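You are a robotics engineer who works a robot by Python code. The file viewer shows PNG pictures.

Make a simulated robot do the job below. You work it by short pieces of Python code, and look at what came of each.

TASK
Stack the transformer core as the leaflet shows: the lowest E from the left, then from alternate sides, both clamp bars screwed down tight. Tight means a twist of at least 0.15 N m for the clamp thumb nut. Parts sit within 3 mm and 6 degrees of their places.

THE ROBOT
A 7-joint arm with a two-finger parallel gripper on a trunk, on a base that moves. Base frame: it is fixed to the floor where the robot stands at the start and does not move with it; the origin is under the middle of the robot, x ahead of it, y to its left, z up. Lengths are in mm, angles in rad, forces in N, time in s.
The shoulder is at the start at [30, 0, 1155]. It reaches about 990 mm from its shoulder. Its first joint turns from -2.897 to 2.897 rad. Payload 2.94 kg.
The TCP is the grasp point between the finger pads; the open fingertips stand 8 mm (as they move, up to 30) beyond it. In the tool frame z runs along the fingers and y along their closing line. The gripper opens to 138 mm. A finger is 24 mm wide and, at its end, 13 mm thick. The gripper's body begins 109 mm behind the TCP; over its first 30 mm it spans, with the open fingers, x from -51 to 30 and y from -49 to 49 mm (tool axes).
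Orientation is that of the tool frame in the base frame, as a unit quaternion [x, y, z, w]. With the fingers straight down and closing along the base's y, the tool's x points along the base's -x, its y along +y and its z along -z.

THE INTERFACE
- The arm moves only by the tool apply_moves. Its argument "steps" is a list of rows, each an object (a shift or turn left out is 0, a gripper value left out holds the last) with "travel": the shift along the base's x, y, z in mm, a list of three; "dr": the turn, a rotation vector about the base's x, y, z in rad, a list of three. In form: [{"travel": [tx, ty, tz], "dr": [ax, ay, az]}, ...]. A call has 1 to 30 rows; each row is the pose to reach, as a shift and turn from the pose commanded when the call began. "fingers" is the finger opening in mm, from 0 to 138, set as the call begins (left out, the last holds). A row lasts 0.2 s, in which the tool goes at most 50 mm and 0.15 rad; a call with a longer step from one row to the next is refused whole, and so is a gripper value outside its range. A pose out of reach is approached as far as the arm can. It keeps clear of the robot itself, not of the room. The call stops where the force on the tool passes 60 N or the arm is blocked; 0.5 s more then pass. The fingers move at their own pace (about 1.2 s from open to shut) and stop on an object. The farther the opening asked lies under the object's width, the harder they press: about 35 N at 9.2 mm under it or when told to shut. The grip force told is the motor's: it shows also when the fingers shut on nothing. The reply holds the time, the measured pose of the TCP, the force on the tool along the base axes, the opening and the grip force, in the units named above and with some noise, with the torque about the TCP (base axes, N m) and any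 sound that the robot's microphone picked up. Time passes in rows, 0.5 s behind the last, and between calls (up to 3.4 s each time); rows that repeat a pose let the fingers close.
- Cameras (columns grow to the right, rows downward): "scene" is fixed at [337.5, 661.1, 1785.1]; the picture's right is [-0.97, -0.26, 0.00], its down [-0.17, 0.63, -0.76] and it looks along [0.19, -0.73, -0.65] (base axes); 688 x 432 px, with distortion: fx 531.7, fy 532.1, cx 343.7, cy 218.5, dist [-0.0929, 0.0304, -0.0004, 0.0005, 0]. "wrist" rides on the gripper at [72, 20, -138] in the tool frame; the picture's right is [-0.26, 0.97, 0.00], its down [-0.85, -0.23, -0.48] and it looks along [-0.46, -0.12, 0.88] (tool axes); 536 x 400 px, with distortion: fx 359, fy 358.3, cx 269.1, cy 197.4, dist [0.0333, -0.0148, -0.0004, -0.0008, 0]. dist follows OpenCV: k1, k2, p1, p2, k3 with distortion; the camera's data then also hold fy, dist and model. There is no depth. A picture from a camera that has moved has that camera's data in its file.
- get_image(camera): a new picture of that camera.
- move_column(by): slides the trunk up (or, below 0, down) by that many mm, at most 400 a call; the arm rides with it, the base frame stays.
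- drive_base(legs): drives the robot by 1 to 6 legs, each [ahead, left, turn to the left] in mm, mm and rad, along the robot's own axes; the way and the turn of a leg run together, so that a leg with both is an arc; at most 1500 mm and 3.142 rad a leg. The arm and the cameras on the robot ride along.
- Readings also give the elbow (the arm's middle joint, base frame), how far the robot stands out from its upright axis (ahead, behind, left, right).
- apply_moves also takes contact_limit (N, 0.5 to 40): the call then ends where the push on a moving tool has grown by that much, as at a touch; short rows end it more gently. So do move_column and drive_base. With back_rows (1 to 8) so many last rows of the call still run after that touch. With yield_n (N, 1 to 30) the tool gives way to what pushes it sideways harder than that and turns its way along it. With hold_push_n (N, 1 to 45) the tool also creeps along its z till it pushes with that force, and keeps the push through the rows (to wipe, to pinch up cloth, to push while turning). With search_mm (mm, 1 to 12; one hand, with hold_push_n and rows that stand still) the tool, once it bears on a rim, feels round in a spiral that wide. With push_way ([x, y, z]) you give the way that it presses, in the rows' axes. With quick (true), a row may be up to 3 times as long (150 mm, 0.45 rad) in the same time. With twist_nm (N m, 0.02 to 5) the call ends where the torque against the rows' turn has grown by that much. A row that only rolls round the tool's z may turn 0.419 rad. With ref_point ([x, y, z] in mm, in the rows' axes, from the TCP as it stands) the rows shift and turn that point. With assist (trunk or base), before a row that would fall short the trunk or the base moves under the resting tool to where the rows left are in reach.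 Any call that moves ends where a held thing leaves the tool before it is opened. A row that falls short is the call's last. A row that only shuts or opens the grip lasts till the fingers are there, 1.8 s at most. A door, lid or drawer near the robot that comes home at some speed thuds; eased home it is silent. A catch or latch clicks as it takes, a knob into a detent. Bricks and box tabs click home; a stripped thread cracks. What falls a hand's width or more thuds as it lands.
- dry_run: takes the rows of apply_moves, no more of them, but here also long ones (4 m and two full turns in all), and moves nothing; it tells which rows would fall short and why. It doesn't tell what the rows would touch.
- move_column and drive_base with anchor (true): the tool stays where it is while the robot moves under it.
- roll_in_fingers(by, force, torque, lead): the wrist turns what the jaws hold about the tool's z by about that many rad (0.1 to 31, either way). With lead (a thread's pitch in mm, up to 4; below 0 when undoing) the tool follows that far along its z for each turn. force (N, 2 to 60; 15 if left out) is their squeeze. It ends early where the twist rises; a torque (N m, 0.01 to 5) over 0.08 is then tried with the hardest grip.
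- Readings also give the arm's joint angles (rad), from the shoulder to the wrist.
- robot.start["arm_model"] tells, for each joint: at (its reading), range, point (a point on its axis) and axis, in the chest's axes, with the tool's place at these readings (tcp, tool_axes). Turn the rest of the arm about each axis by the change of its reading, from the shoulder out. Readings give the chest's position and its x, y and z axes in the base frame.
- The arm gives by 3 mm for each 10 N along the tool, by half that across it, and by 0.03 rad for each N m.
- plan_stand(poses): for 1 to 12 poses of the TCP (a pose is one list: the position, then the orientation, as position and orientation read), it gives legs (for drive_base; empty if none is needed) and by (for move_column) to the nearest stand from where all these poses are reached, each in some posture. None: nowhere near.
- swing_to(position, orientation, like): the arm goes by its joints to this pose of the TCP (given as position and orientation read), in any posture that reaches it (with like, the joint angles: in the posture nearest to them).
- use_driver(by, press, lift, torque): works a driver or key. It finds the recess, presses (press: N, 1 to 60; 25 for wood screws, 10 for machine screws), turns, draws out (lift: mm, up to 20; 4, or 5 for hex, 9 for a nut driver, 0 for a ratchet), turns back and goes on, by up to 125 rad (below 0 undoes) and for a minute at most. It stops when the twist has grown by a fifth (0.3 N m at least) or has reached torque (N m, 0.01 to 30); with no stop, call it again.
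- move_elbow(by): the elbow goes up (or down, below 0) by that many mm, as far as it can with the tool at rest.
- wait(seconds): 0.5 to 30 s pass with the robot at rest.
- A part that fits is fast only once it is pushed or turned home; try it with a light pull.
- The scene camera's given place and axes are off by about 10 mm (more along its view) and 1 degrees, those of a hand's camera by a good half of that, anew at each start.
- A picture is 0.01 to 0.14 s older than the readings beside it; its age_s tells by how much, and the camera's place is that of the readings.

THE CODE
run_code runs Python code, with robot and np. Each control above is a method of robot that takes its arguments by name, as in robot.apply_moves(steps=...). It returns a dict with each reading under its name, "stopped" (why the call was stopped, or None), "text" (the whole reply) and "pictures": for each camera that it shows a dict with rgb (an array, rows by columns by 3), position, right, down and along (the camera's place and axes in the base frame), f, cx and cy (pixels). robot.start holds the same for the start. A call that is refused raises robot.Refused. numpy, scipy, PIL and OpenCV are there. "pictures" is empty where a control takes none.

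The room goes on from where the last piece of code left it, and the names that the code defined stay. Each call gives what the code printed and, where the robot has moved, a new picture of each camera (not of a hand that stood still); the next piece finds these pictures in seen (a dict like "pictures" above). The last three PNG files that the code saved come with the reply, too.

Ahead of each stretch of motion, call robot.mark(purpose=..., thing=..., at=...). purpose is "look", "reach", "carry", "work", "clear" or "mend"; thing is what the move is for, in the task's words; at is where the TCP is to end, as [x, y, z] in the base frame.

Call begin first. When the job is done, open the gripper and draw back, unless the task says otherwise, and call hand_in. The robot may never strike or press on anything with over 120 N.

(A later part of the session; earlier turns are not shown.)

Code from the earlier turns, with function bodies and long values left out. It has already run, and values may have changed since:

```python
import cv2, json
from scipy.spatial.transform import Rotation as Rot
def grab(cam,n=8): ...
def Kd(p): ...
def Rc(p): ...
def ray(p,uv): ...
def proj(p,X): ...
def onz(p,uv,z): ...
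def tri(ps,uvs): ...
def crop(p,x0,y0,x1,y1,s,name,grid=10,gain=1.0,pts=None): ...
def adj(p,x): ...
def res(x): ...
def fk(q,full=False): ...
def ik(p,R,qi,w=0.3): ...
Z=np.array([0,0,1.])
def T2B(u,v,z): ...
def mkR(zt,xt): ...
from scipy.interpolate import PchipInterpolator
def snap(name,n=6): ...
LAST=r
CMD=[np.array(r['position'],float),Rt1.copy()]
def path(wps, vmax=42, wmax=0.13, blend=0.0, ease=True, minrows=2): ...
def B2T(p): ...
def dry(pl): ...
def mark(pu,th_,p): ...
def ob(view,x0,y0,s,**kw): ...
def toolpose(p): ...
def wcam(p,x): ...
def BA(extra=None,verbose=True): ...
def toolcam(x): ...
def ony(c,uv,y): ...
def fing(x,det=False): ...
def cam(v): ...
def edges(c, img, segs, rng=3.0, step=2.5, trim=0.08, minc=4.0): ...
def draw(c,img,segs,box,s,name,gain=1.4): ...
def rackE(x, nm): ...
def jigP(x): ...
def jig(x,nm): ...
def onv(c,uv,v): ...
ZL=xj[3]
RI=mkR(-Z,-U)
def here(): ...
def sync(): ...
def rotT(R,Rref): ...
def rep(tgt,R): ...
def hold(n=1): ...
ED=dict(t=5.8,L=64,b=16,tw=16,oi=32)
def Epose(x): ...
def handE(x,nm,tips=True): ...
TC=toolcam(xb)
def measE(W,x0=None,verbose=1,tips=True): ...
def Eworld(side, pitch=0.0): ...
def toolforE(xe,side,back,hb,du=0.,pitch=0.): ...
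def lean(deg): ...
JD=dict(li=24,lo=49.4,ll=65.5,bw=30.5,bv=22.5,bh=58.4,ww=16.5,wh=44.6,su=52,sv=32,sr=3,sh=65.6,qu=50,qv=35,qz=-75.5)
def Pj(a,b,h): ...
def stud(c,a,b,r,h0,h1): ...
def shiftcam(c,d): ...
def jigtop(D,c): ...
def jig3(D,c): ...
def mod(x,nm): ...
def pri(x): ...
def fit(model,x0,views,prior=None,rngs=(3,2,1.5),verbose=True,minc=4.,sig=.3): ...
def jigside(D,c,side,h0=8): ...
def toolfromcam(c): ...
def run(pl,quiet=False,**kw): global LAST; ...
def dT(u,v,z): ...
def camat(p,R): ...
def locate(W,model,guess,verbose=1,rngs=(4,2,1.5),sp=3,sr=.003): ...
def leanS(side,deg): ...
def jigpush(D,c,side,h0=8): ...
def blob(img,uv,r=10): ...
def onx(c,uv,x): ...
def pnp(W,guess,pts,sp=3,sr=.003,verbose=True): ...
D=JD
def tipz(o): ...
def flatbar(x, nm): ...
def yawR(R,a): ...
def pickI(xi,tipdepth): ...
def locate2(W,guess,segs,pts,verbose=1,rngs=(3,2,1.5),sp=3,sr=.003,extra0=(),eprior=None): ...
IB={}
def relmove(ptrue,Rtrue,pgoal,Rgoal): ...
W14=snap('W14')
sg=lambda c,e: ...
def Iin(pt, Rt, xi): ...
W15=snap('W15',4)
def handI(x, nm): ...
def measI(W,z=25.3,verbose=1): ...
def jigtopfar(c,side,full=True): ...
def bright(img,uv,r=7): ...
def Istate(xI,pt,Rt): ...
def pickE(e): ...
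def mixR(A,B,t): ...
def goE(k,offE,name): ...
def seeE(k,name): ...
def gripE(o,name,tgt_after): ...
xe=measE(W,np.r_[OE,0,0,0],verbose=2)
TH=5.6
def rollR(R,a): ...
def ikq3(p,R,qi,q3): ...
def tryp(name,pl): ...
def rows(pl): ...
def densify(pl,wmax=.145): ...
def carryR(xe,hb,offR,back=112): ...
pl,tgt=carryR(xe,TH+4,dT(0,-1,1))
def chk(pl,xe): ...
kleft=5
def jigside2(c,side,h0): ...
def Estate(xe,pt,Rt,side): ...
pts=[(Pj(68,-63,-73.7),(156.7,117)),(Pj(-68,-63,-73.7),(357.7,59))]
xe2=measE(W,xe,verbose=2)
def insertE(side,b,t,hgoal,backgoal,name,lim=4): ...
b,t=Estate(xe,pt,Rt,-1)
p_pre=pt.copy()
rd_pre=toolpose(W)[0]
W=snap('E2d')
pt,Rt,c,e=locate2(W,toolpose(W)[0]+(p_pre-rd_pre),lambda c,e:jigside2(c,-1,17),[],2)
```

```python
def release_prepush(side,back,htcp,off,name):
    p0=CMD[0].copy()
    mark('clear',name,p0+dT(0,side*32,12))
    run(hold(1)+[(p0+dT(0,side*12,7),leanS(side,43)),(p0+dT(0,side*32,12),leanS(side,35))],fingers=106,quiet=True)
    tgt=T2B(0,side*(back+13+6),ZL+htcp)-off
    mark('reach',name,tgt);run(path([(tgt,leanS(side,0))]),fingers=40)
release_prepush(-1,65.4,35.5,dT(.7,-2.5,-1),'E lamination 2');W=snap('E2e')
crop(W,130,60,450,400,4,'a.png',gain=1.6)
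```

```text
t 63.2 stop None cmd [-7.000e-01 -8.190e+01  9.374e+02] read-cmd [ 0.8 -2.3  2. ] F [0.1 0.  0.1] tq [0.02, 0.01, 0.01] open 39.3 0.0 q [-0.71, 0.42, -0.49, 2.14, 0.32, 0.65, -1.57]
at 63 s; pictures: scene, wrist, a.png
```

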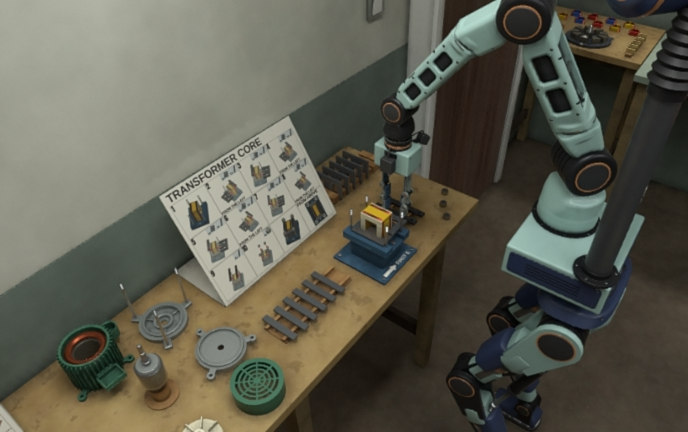

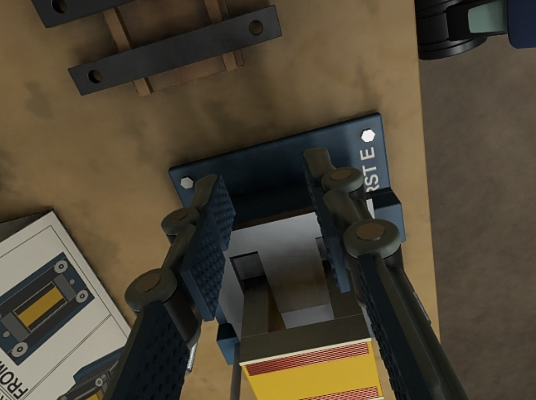

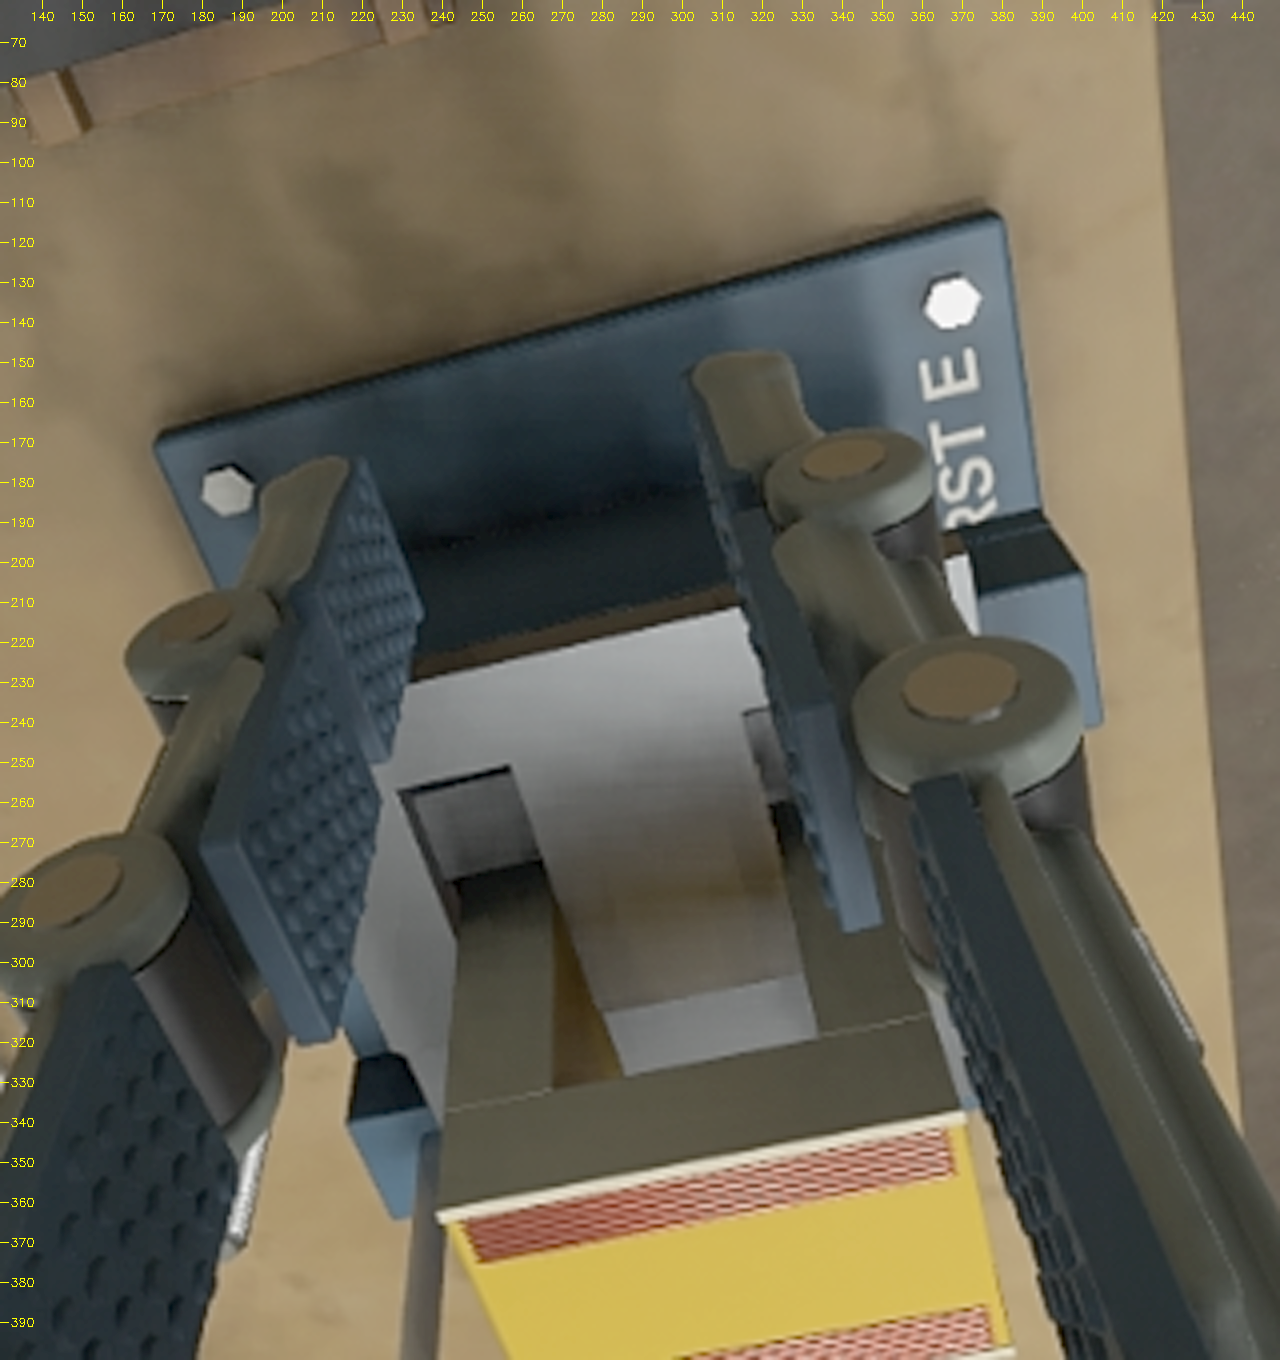

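```python
from scipy.ndimage import label
def bolt(W,uv,r=16):
    x0,y0=int(uv[0])-r,int(uv[1])-r
    if x0<0 or y0<0: return None
    s=W['f32'][y0:y0+2*r+1,x0:x0+2*r+1];s=cv2.resize(s,None,fx=3,fy=3,interpolation=cv2.INTER_CUBIC)
    q=s[...,0]/(s[...,2]+2);g=s.mean(2);m=(q>.85)&(q<1.25);m=cv2.morphologyEx(m.astype(np.uint8),cv2.MORPH_OPEN,np.ones((5,5),np.uint8))
    lb,nn=label(m);best=None
    for i in range(1,nn+1):
        yy,xx=np.nonzero(lb==i)
        if not 500<len(xx)<2400: continue
        gg=g[yy,xx];k=gg>.65*np.median(gg);c=np.array([x0+(xx[k].mean()+.5)/3-.5,y0+(yy[k].mean()+.5)/3-.5]);d=np.linalg.norm(c-uv)
        if np.ptp(xx)>55 or np.ptp(yy)>55: continue
        if best is None or d<best[0]: best=(d,c)
    return None if best is None or best[0]>10 else best[1]
def jigpush(c,side,h0,tv):
    D=JD;s=side;b=s*D['bv'];bw,bh,ww,wh,ll,lo=30.55,D['bh'],D['ww'],D['wh'],D['ll'],D['lo'];P=Pj
    sg=[(P(-s*bw,b,max(h0,30)),P(-s*bw,b,bh-1),0,1),(P(-s*bw,b,bh),P(s*bw,b,bh),.05,.75),(P(-s*bw,-b,bh),P(s*bw,-b,bh),.05,.9),(P(-s*bw+s*.4,b,bh),P(-s*bw+s*.4,-b,bh),.1,.9)]
    if h0<wh-3: sg+=[(P(-ww,b,wh),P(ww,b,wh),.1,.9),(P(-s*ww,b,h0),P(-s*ww,b,wh-1),0,1),(P(s*ww,b,h0),P(s*ww,b,wh-1),0,1)]
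    sg+=[(P(s*ll,s*lo,0),P(s*ll,s*24,0),.1,.8),(P(s*ll,s*lo,0),P(s*54,s*lo,0),.1,.9)]
    return sg
def locpush(W,side,h0,dguess,verbose=1):
    g=toolpose(W)[0]+dguess;c=camat(g,toolpose(W)[1]);pts=[]
    for a in(-68,68):
        X=Pj(a,side*63,-73.7);uv=bolt(W,proj(c,X)[0])
        if uv is not None: pts.append((X,uv))
    print('bolts',[p[1].round(1).tolist() for p in pts])
    # coarse pass on the window and ledge edges, then all
    pt,Rt,c,e=locate2(W,g,lambda c,e:jigpush(c,side,h0,0)[3:],pts,0,rngs=(5,3,2),sp=2,sr=.002)
    pt,Rt,c,e=locate2(W,pt,lambda c,e:jigpush(c,side,h0,0),pts,verbose,rngs=(1.5,1.2),sp=1.5,sr=.003)
    return pt,Rt,c
def backedge(W,c,side,h,v0,rng=(8,3,1.5)):
    x=fit(lambda x,nm:[(Pj(-17,side*x[0]+17*x[1],h),Pj(17,side*x[0]-17*x[1],h),0,1)],[v0,0],[('edge',c,W['f32'])],rngs=rng,verbose=0,minc=3);return x
pt,Rt,c=locpush(W,-1,16,dT(0,-1,-2),2);print('h tcp',pt[2]-ZL)
print(B2T(onz(c,[(231,230.3),(314,211.3),(229,257),(256.7,251)],ZL+2*TH)).round(2).tolist(),backedge(W,c,-1,2*TH,65.4,(2,1.5)))
draw(c,W['rgb'],jigpush(c,-1,16,0),(150,100,430,400),4,'a.png',gain=1.5)
```

```text
bolts [[367.8, 135.4], [186.2, 182.7]]
loc 134 med|r| 0.11 {0: -0.21, 1: 0.01, 3: 0.24, 4: 0.05, 5: -0.01, 6: -0.07, 7: 0.13, 8: -0.25}
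pts [[-0.1, -0.2], [0.1, -0.2]]
tool [ 2.9000e-01 -8.3910e+01  9.3761e+02] off [ 0.99 -2.01  0.18] rot [-0.0035 -0.0042  0.    ] vs reading [ 0.44  0.45 -1.19] [-0.0025 -0.0008 -0.0008]
h tcp 36.679111831324235
[[24.82, -64.41, 912.13], [-19.55, -63.91, 912.13], [31.34, -48.15, 912.13], [15.64, -47.89, 912.13]] [65.4  0. ]
at 63 s; pictures: a.png
```

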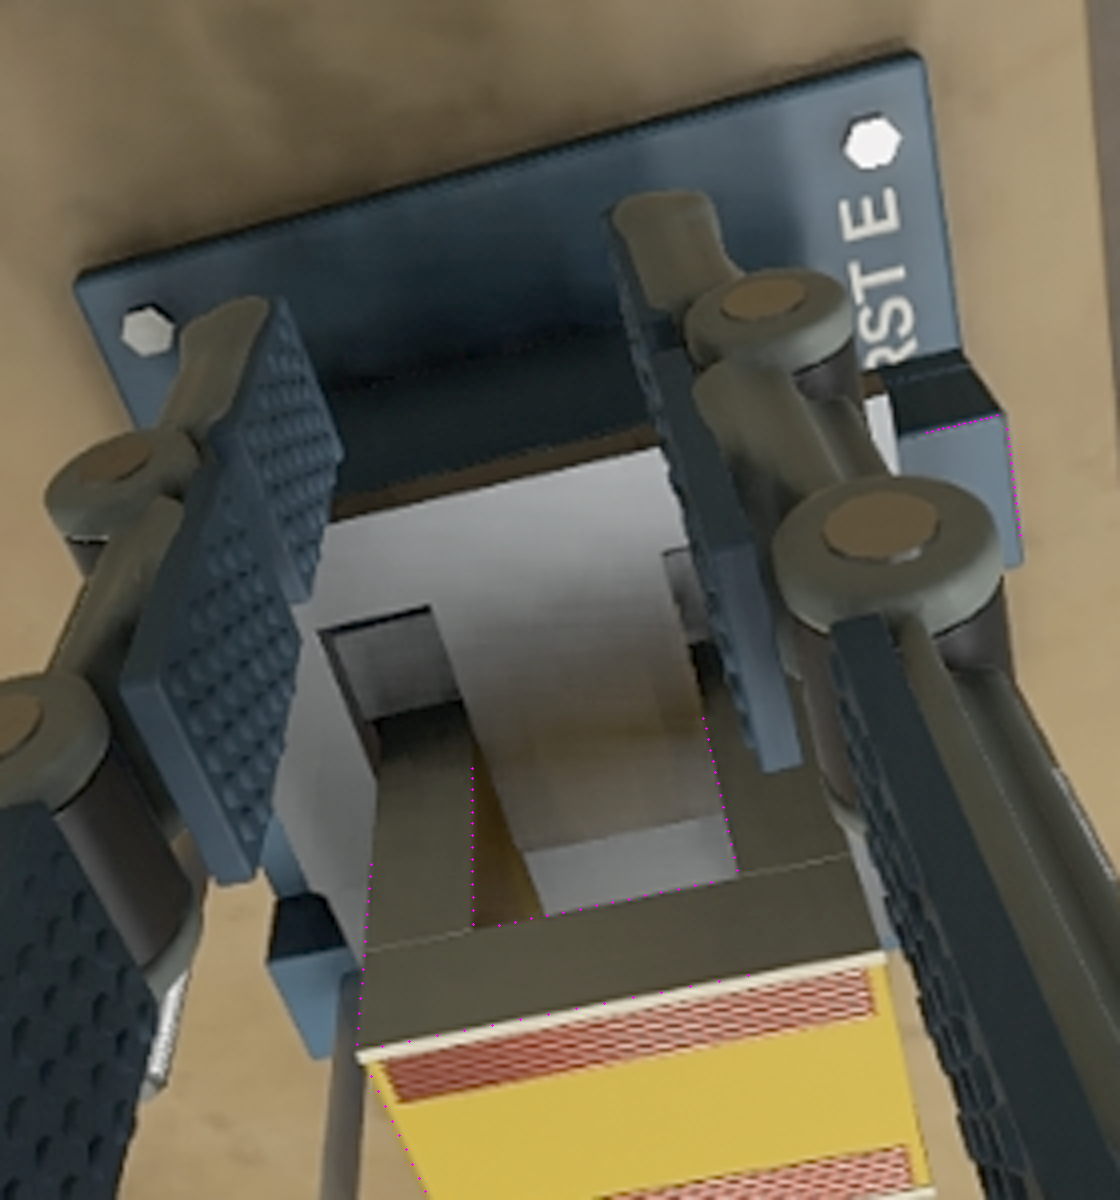

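```python
def pushE(side,pt,htcp,name,goal=52.6,lim=8):
    t=B2T(pt);L=abs(t[1])-goal;dz=ZL+htcp-t[2];du=-t[0];p0=CMD[0].copy();R0=CMD[1].copy();n=int(np.ceil((L-3)/4.7))
    pl=[(p0+dT(du,-side*d,dz),R0) for d in np.linspace(3,L,n+1)]
    mark('work',name,pl[-1][0]);return run(pl,contact_limit=lim)
dv=pt-toolpose(W)[0]
pushE(-1,pt,35.0,'E lamination 2');W=snap('E2f')
pt,Rt,c=locpush(W,-1,16,dv,2);print('h tcp',pt[2]-ZL)
draw(c,W['rgb'],[(Pj(-48,-40,h),Pj(48,-40,h)) for h in(0,TH,2*TH)]+jigpush(c,-1,16,0),(140,100,430,400),5,'a.png',gain=1.8)
```

```text
t 65.3 stop None cmd [ -1.  -50.6 935.8] read-cmd [ 0.  -2.2  1. ] F [-0.6 -1.9  1.4] tq [-0.01, 0.03, 0.04] open 39.3 0.0 q [-0.76, 0.45, -0.47, 2.11, 0.32, 0.66, -1.49]
bolts [[359.4, 93.9], [166.4, 146.7]]
loc 189 med|r| 0.13 {0: -0.13, 1: 0.04, 2: -0.01, 3: 0.06, 4: 0.08, 5: 0.8, 6: -0.19, 7: 0.13, 8: -0.15}
pts [[-0.1, -0.1], [0.1, -0.2]]
tool [ -1.49 -53.23 934.91] off [-0.49 -2.64 -0.84] rot [-0.0022 -0.0034  0.0012] vs reading [ 0.38 -1.02 -1.67] [-0.0002 -0.0017 -0.0011]
h tcp 33.98230067152849
at 65 s; pictures: scene, wrist, a.png
```

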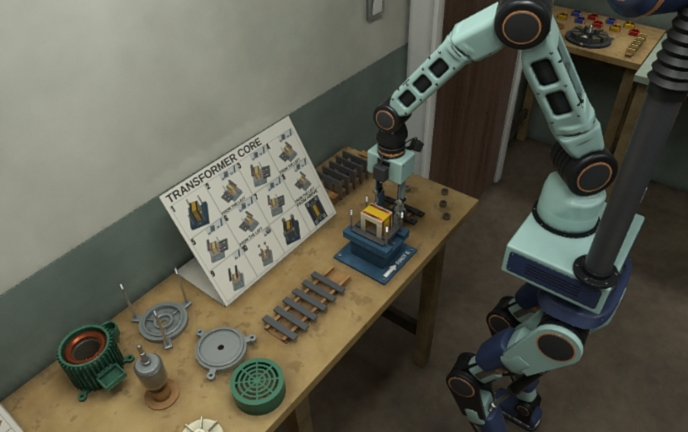

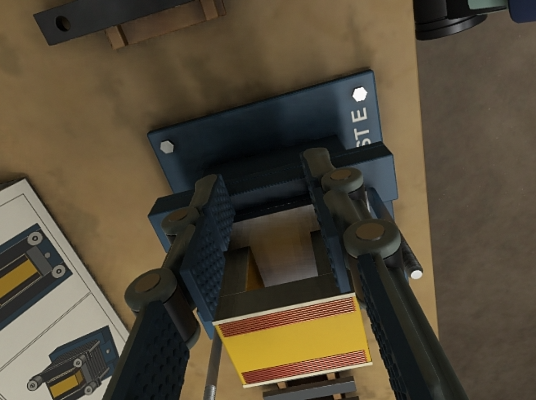

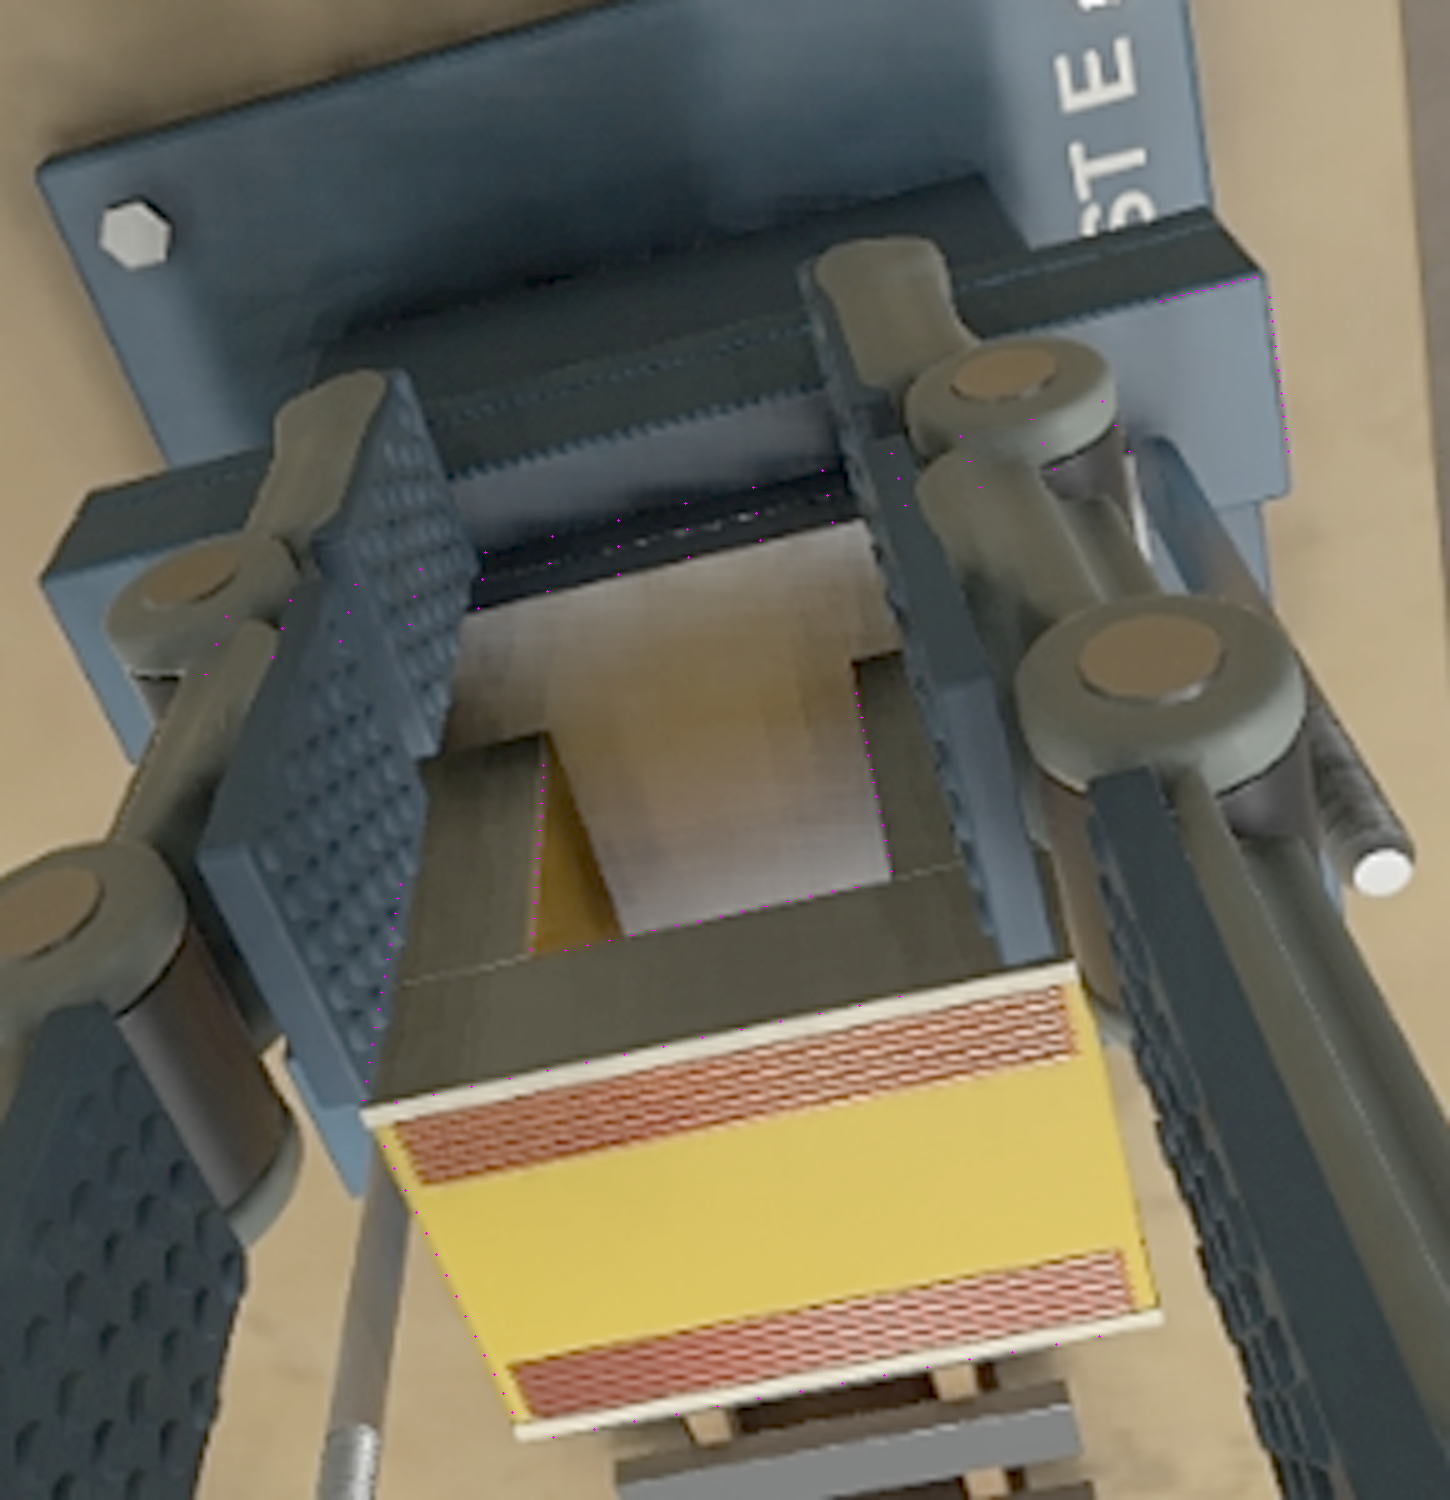

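```python
def goI(k,side,offI,name):
    p,R=pickI(IB[k],-14);tgt=p-offI;R0=CMD[1];t0=B2T(CMD[0]);tt=B2T(tgt)
    if side<0: wps=[(T2B(2,t0[1]-10,t0[2]+22),R0),(T2B(10,-52,1008),mixR(R0,R,.15)),(T2B(40,30,1016),mixR(R0,R,.6)),(T2B(tt[0]-4,max(tt[1]-25,120),965),mixR(R0,R,.95)),(tgt+20*Z,R),(tgt,R)]
    else: wps=[(T2B(4,t0[1]+22,t0[2]+4),mixR(R0,R,.12)),(T2B(tt[0]*.7,t0[1]+.72*(tt[1]-t0[1]),925),mixR(R0,R,.78)),(tgt,R)]
    pl=path(wps,blend=1);mark('reach',name,tgt);run(pl,fingers=23)
def seeI(k,name,dg):
    W=snap(name);p,R=toolpose(W);p=p+dg;c=camat(p,R)
    mdl=lambda x,nm:[s if i!=3 else s[:2]+(.15,.75) for i,s in enumerate(flatbar(np.r_[x[:2],832.9,x[2],96,x[3]],0)) if i!=2]
    x=fit(mdl,[IB[k][0],IB[k][1],IB[k][3],15.7],[(name,c,W['f32'])],prior=lambda x:np.r_[(x[3]-15.7)/1],rngs=(7,3,1.5),minc=3)
    print('I',x.round(3),'tool',B2T(p).round(2),'rot',rotT(R,CMD[1]));IB[k]=np.r_[x[:2],832.9,x[2]];sg=mdl(x,0)
    for j in(k+1,k+2):
        if j<7:
            g=IB.get(j,IB[j-1]+[0,34.4,0,0]);y=fit(mdl,[g[0],g[1],g[3],15.7],[('next',c,W['f32'])],prior=lambda x:np.r_[(x[3]-15.7)/.3],rngs=(7,3,1.5),minc=3,verbose=0);print('  next',j,y.round(3),'was',g.round(2));sg+=mdl(y,0)
            IB[j]=np.r_[y[:2],832.9,y[2]]
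    draw(c,W['rgb'],sg,(130,0,536,260),3,'a.png');return p,R
offI=dT(-1,-1,0)
goI(1,-1,offI,'I lamination 2');pt,Rt=seeI(1,'I2a',dT(0,.8,-.6))
```

```text
t 68.9 stop None cmd [ 78.3 157.9 873.5] read-cmd [ 0.3 -2.1  2.6] F [-0.4  0.5 -0.3] tq [0.01, 0.02, -0.02] open 22.5 0.1 q [-1.06, 1.0, -0.67, 1.43, 0.69, 0.96, 0.22]
I2a 140 med|r| 0.1 
I [3.11140e+01 1.55754e+02 2.00000e-03 1.56780e+01] tool [ 78.97 155.71 874.14] rot [-0.0017 -0.0001  0.0011]
  next 2 [3.11170e+01 1.90078e+02 1.00000e-03 1.57690e+01] was [ 30.33 191.18 832.9    0.  ]
  next 3 [3.09550e+01 2.24533e+02 3.00000e-03 1.58000e+01] was [ 30.58 225.68 832.9    0.  ]
at 69 s; pictures: scene, wrist, a.png
```

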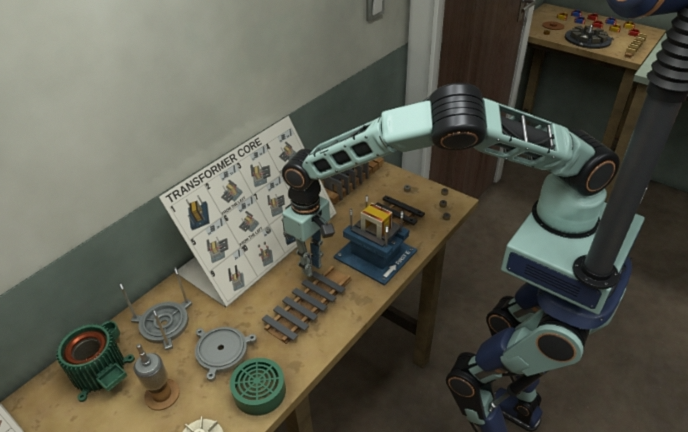

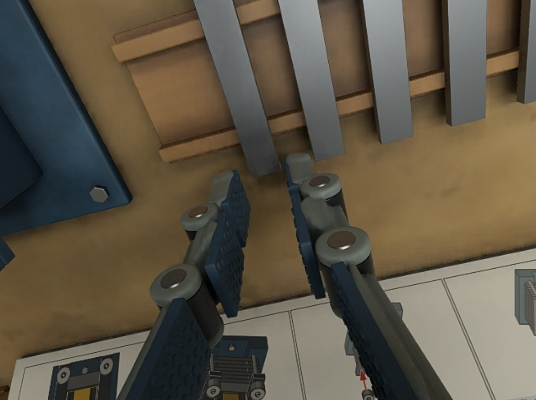

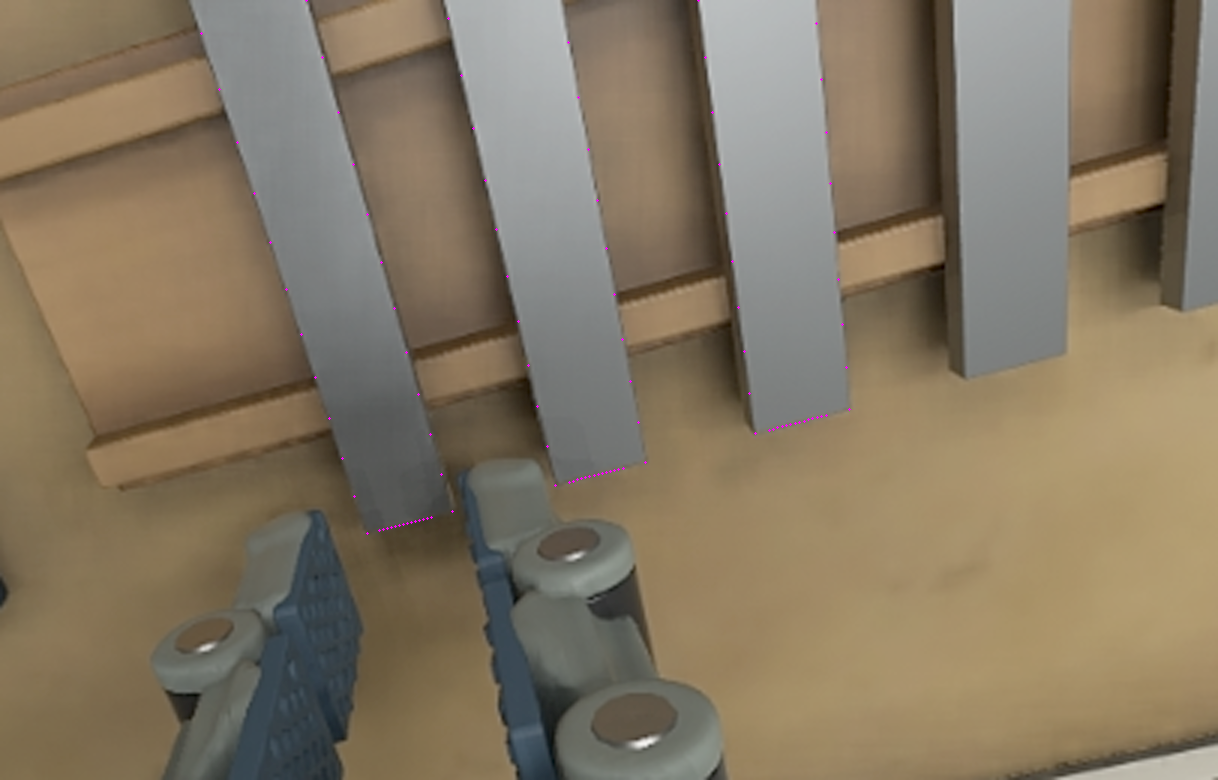

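```python
ZI=27.5
def gripI(k,pt,Rt,name,side):
    p,R=pickI(IB[k],tipz(16)-ZI);p=p+dT(0,-.5,0);tgt,Rg=relmove(pt,Rt,p,R);Rg=yawR(CMD[1],rotT(R,Rt)[2])
    mark('reach',name,tgt);d=CMD[0][2]-tgt[2];off=pt-CMD[0]
    r=run([(tgt+Z*d*.62,Rg),(tgt+Z*d*.26,Rg),(tgt,Rg)],contact_limit=5)
    assert not r['stopped']
    mark('carry',name,T2B(47,side*33,945));run(hold(1),fingers=6,quiet=True);print('open',LAST['opening'],LAST['gripper_force'])
    W=snap(name+'g',4);return W,off
def measI(W,verbose=1,z=None):
    x=fit(handI,[-1.1,-.3,ZI,0,0],[('I',TC,W['f32'])],prior=lambda x:np.r_[(x[2]-(z or ZI))/(.02 if z else 1.5),(x[4]+.003)/.003,x[3]/.02],verbose=verbose,minc=3,rngs=(4,2,1.5));return x
print('check on I1',measI(W15).round(3),measI(W14).round(3))
W,offI=gripI(1,pt,Rt,'I lamination 2',1);xI=measI(W);print(xI.round(4))
draw(TC,W['rgb'],handI(xI,0),(160,0,360,230),4,'a.png')
```

```text
I 140 med|r| 0.11 
I 140 med|r| 0.09 
check on I1 [-1.2730e+00 -4.9500e-01  2.5834e+01  3.0000e-03 -3.0000e-03] [-1.3860e+00 -1.8400e-01  2.5882e+01 -1.0000e-03 -3.0000e-03]
t 70.0 stop None cmd [ 77.4 157.5 859.8] read-cmd [-1.9 -2.2  2.8] F [-0.1 -1.1  0.1] tq [-0.02, 0.02, 0.0] open 22.5 0.0 q [-1.06, 1.01, -0.66, 1.44, 0.7, 0.93, 0.21]
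open 16.2 34.8
I 139 med|r| 0.12 
[-2.38370e+00 -5.08600e-01  2.74005e+01  1.06000e-02 -3.00000e-03]
at 71 s; pictures: scene, wrist, a.png
```

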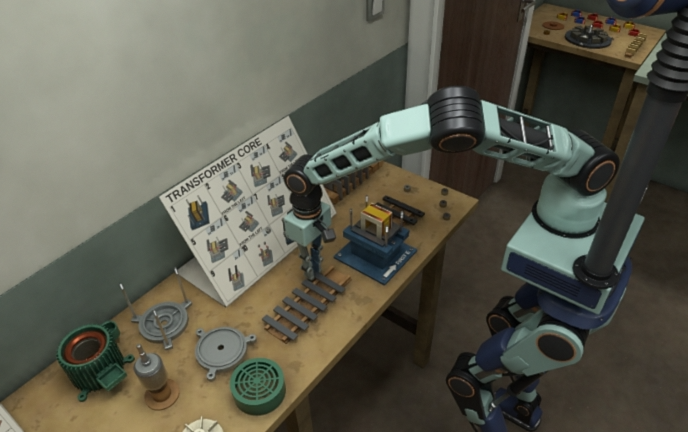

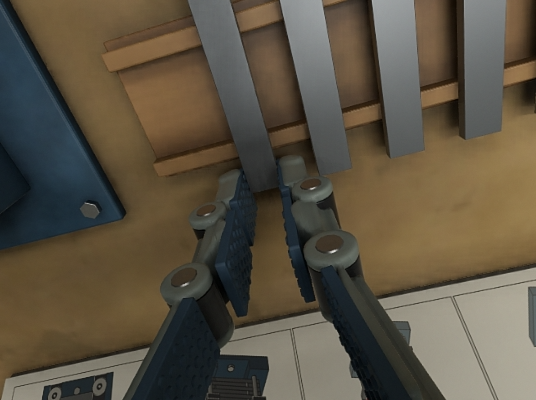

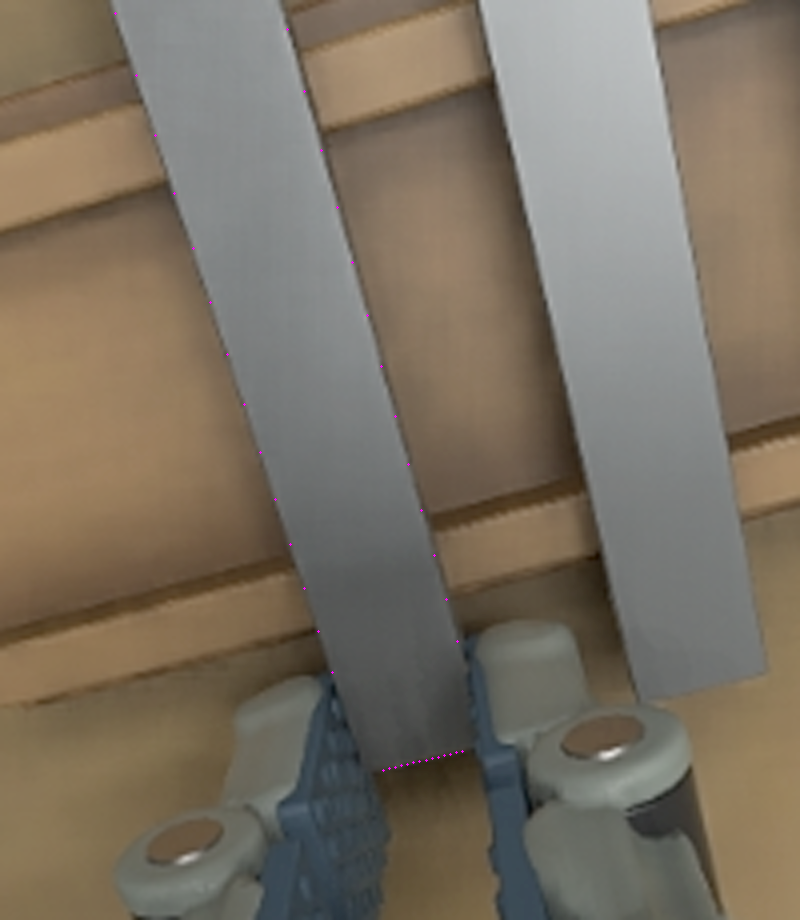

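```python
def carryI(side,xI,off,name,vc=32.8):
    t0=B2T(CMD[0]);tgt=T2B(48+xI[0],side*vc,1006)-off;tt=B2T(tgt);R0=CMD[1];Rg=yawR(R0,-rotT(here()[1],RI)[2])
    wps=[(T2B(t0[0],t0[1],t0[2]+14),R0),(T2B(t0[0]-6,t0[1]-.2*(t0[1]-60),935),mixR(R0,Rg,.3)),(T2B(tt[0]+5,min(t0[1]-30,90),1004),mixR(R0,Rg,.8)),(T2B(tt[0]+1,tt[1]+(18 if side>0 else 35),1015),Rg),(tgt,Rg)]
    pl=path(wps,blend=1,vmax=36);mark('carry',name,tgt);run(pl)
GI=48.
carryI(1,xI,dT(0,-1,1),'I lamination 2');W=snap('I2c')
crop(W,0,0,536,400,3,'a.png',gain=1.4,grid=20)
```

```text
t 72.5 stop stopped in row 8: the held thing left the tool; the commanded pose is now the measured one cmd [  48.5   54.3 1012.2] read-cmd [-0.5 -0.1  1.7] F [ 0.5  0.2 -0.7] tq [0.01, 0.01, 0.01] open 5.7 0.0 q [-1.13, 0.6, -0.82, 1.72, 0.5, 1.03, 0.14]
['heard: thud', 'stopped in row 8: the held thing left the tool; the commanded pose is now the measured one']
at 73 s; pictures: scene, wrist, a.png
```

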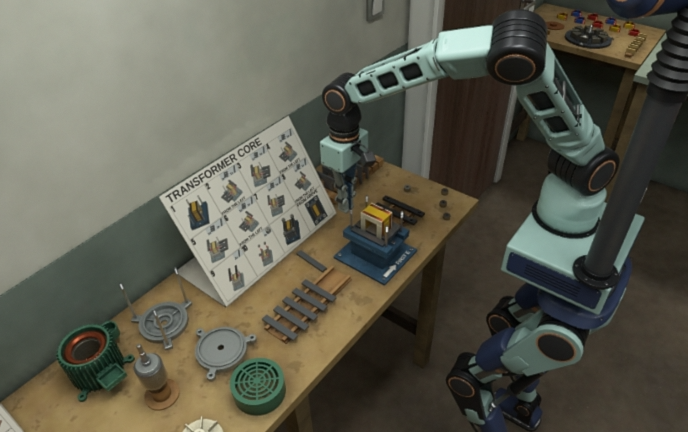

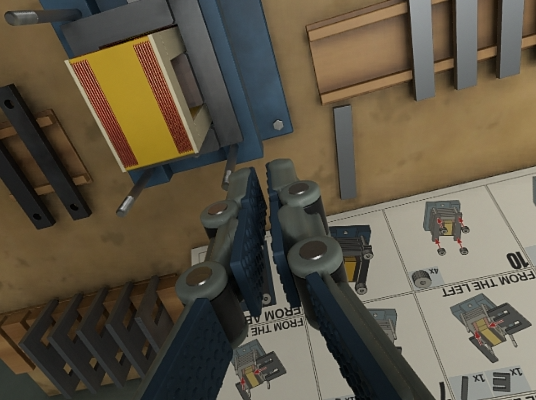

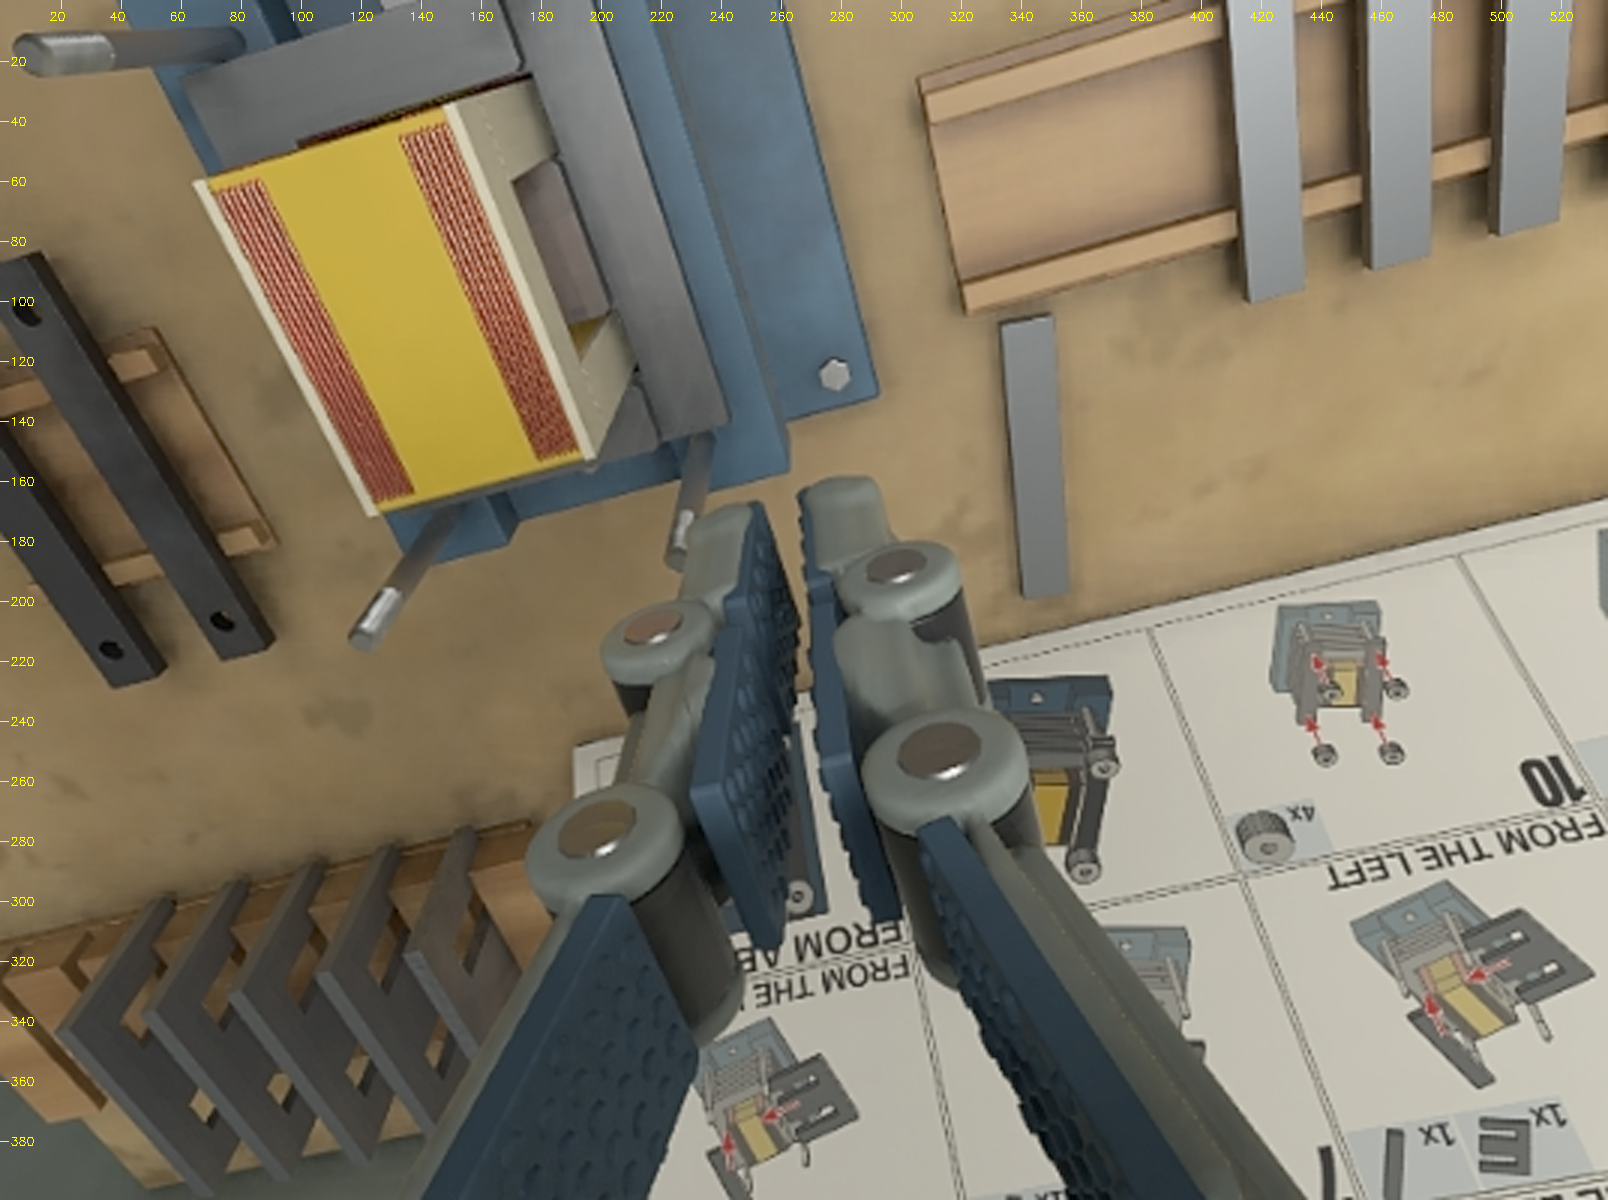

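```python
pts=[(Pj(68,63,-73.7),(277.8,124.6)),(Pj(52,-32,D['sh']),(120.3,213)),(Pj(65.7,49.5,0),(262.8,156.7)),(Pj(-30.7,-D['bv'],D['bh']),(64,60.5)),(Pj(30.7,-D['bv'],D['bh']),(122.7,172.3)),(Pj(65.7,-24,0),(169,181.5)),(Pj(65.7,-49.5,0),(137,188))]
pt,Rt,c,e=locate2(W,toolpose(W)[0]+dT(0,1,-.6),lambda c,e:jigtopfar(c,1,False)+[(Pj(-20,49.5,0),Pj(65.7,49.5,0))],pts,2)
P=B2T(onz(c,[(333.5,107.5),(351,104.5),(356,197.7),(340.3,199.7)],823.9));print(P.round(1))
m=P.mean(0);a=np.arctan2((P[2]+P[3]-P[0]-P[1])[1],(P[2]+P[3]-P[0]-P[1])[0])
xf=fit(flatbar,[m[0],m[1],823.9,a,96,15.7],[('fallen',c,W['f32'])],prior=lambda x:np.r_[(x[4]-96)/.02],verbose=2);print(xf.round(3))
print('rail far',B2T(onz(c,[(321.5,96),(323.5,105),(412,71)],827.3)).round(1).tolist(),'rail near',B2T(onz(c,[(308,31),(310,41.5)],827.3)).round(1).tolist())
print('E1 back',B2T(onz(c,[(243,141),(199,2)],ZL+TH)).round(2).tolist(),'E2 tips',B2T(onz(c,[(173.5,21),(168,3),(202.5,102),(186,55),(218,146)],ZL+2*TH)).round(2).tolist())
print('I3..',B2T(onz(c,[(415,101),(434.3,97),(457,90),(476.5,86),(499.5,79),(519,74)],832.9)).round(1).tolist())
```

```text
loc 147 med|r| 0.09 {0: -0.08, 1: -0.08, 2: 0.07, 3: 0.18}
pts [[0.2, -0.2], [-0.2, 0.3], [-0.1, -0.1], [-0.3, -0.1], [-0.3, -0.4], [-0.1, -0.6], [0.5, 1.0]]
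tool [  46.94   56.81 1014.36] off [-1.57  2.51  2.2 ] rot [-0.0034 -0.0066  0.0012] vs reading [-1.69  3.47  1.14] [-0.0059 -0.003  -0.0004]
[[ 67.4 114.9 823.9]
 [ 69.  130.4 823.9]
 [165.1 120.3 823.9]
 [163.  104.4 823.9]]
fallen 69 med|r| 0.1 {0: 0.0, 1: -0.02, 2: -0.01, 3: -0.0}
[ 1.16753e+02  1.17969e+02  8.22368e+02 -9.90000e-02  9.60000e+01
  1.57240e+01]
rail far [[53.6, 106.2, 827.3], [61.8, 106.3, 827.3], [53.8, 184.0, 827.3]] rail near [[0.1, 105.7, 827.3], [8.1, 105.6, 827.3]]
E1 back [[48.54, 40.11, 906.53], [-39.02, 40.89, 906.53]] E2 tips [[-33.63, 24.08, 912.13], [-42.89, 24.67, 912.13], [14.54, 23.75, 912.13], [-14.62, 24.14, 912.13], [45.56, 23.4, 912.13]]
I3.. [[78.2, 182.8, 832.9], [79.3, 199.0, 832.9], [78.5, 217.8, 832.9], [79.6, 233.7, 832.9], [78.9, 252.2, 832.9], [79.1, 267.6, 832.9]]
at 73 s; pictures: none, as the robot has not moved
```

```python
off=dT(-1,1.5,1)
Rf=yawR(RI,-.1);tgt=T2B(116.5,117.7,867)-off
mark('mend','fallen I lamination 2',tgt)
run(path([(T2B(85,100,985),mixR(CMD[1],Rf,.5)),(T2B(112,115,915),Rf),(tgt,Rf)],blend=1),fingers=22)
W=snap('I2m');p,R=toolpose(W);p=p+dT(0,1.5,-.3);c=camat(p,R);print(B2T(p),rotT(R,Rf))
draw(c,W['rgb'],flatbar([116.5,117.7,823,-.1,96,15.7],0),(100,0,450,330),4,'a.png')
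```

```text
t 74.4 stop None cmd [117.5 116.2 866. ] read-cmd [-0.6 -0.1  0.4] F [ 0.6 -0.3 -0.4] tq [-0.02, 0.01, 0.03] open 21.7 0.1 q [-0.96, 1.02, -0.67, 1.4, 0.7, 0.96, 0.23]
[116.75370208 118.04916553 866.089863  ] [ 0.0031 -0.0053 -0.0008]
at 74 s; pictures: scene, wrist, a.png
```

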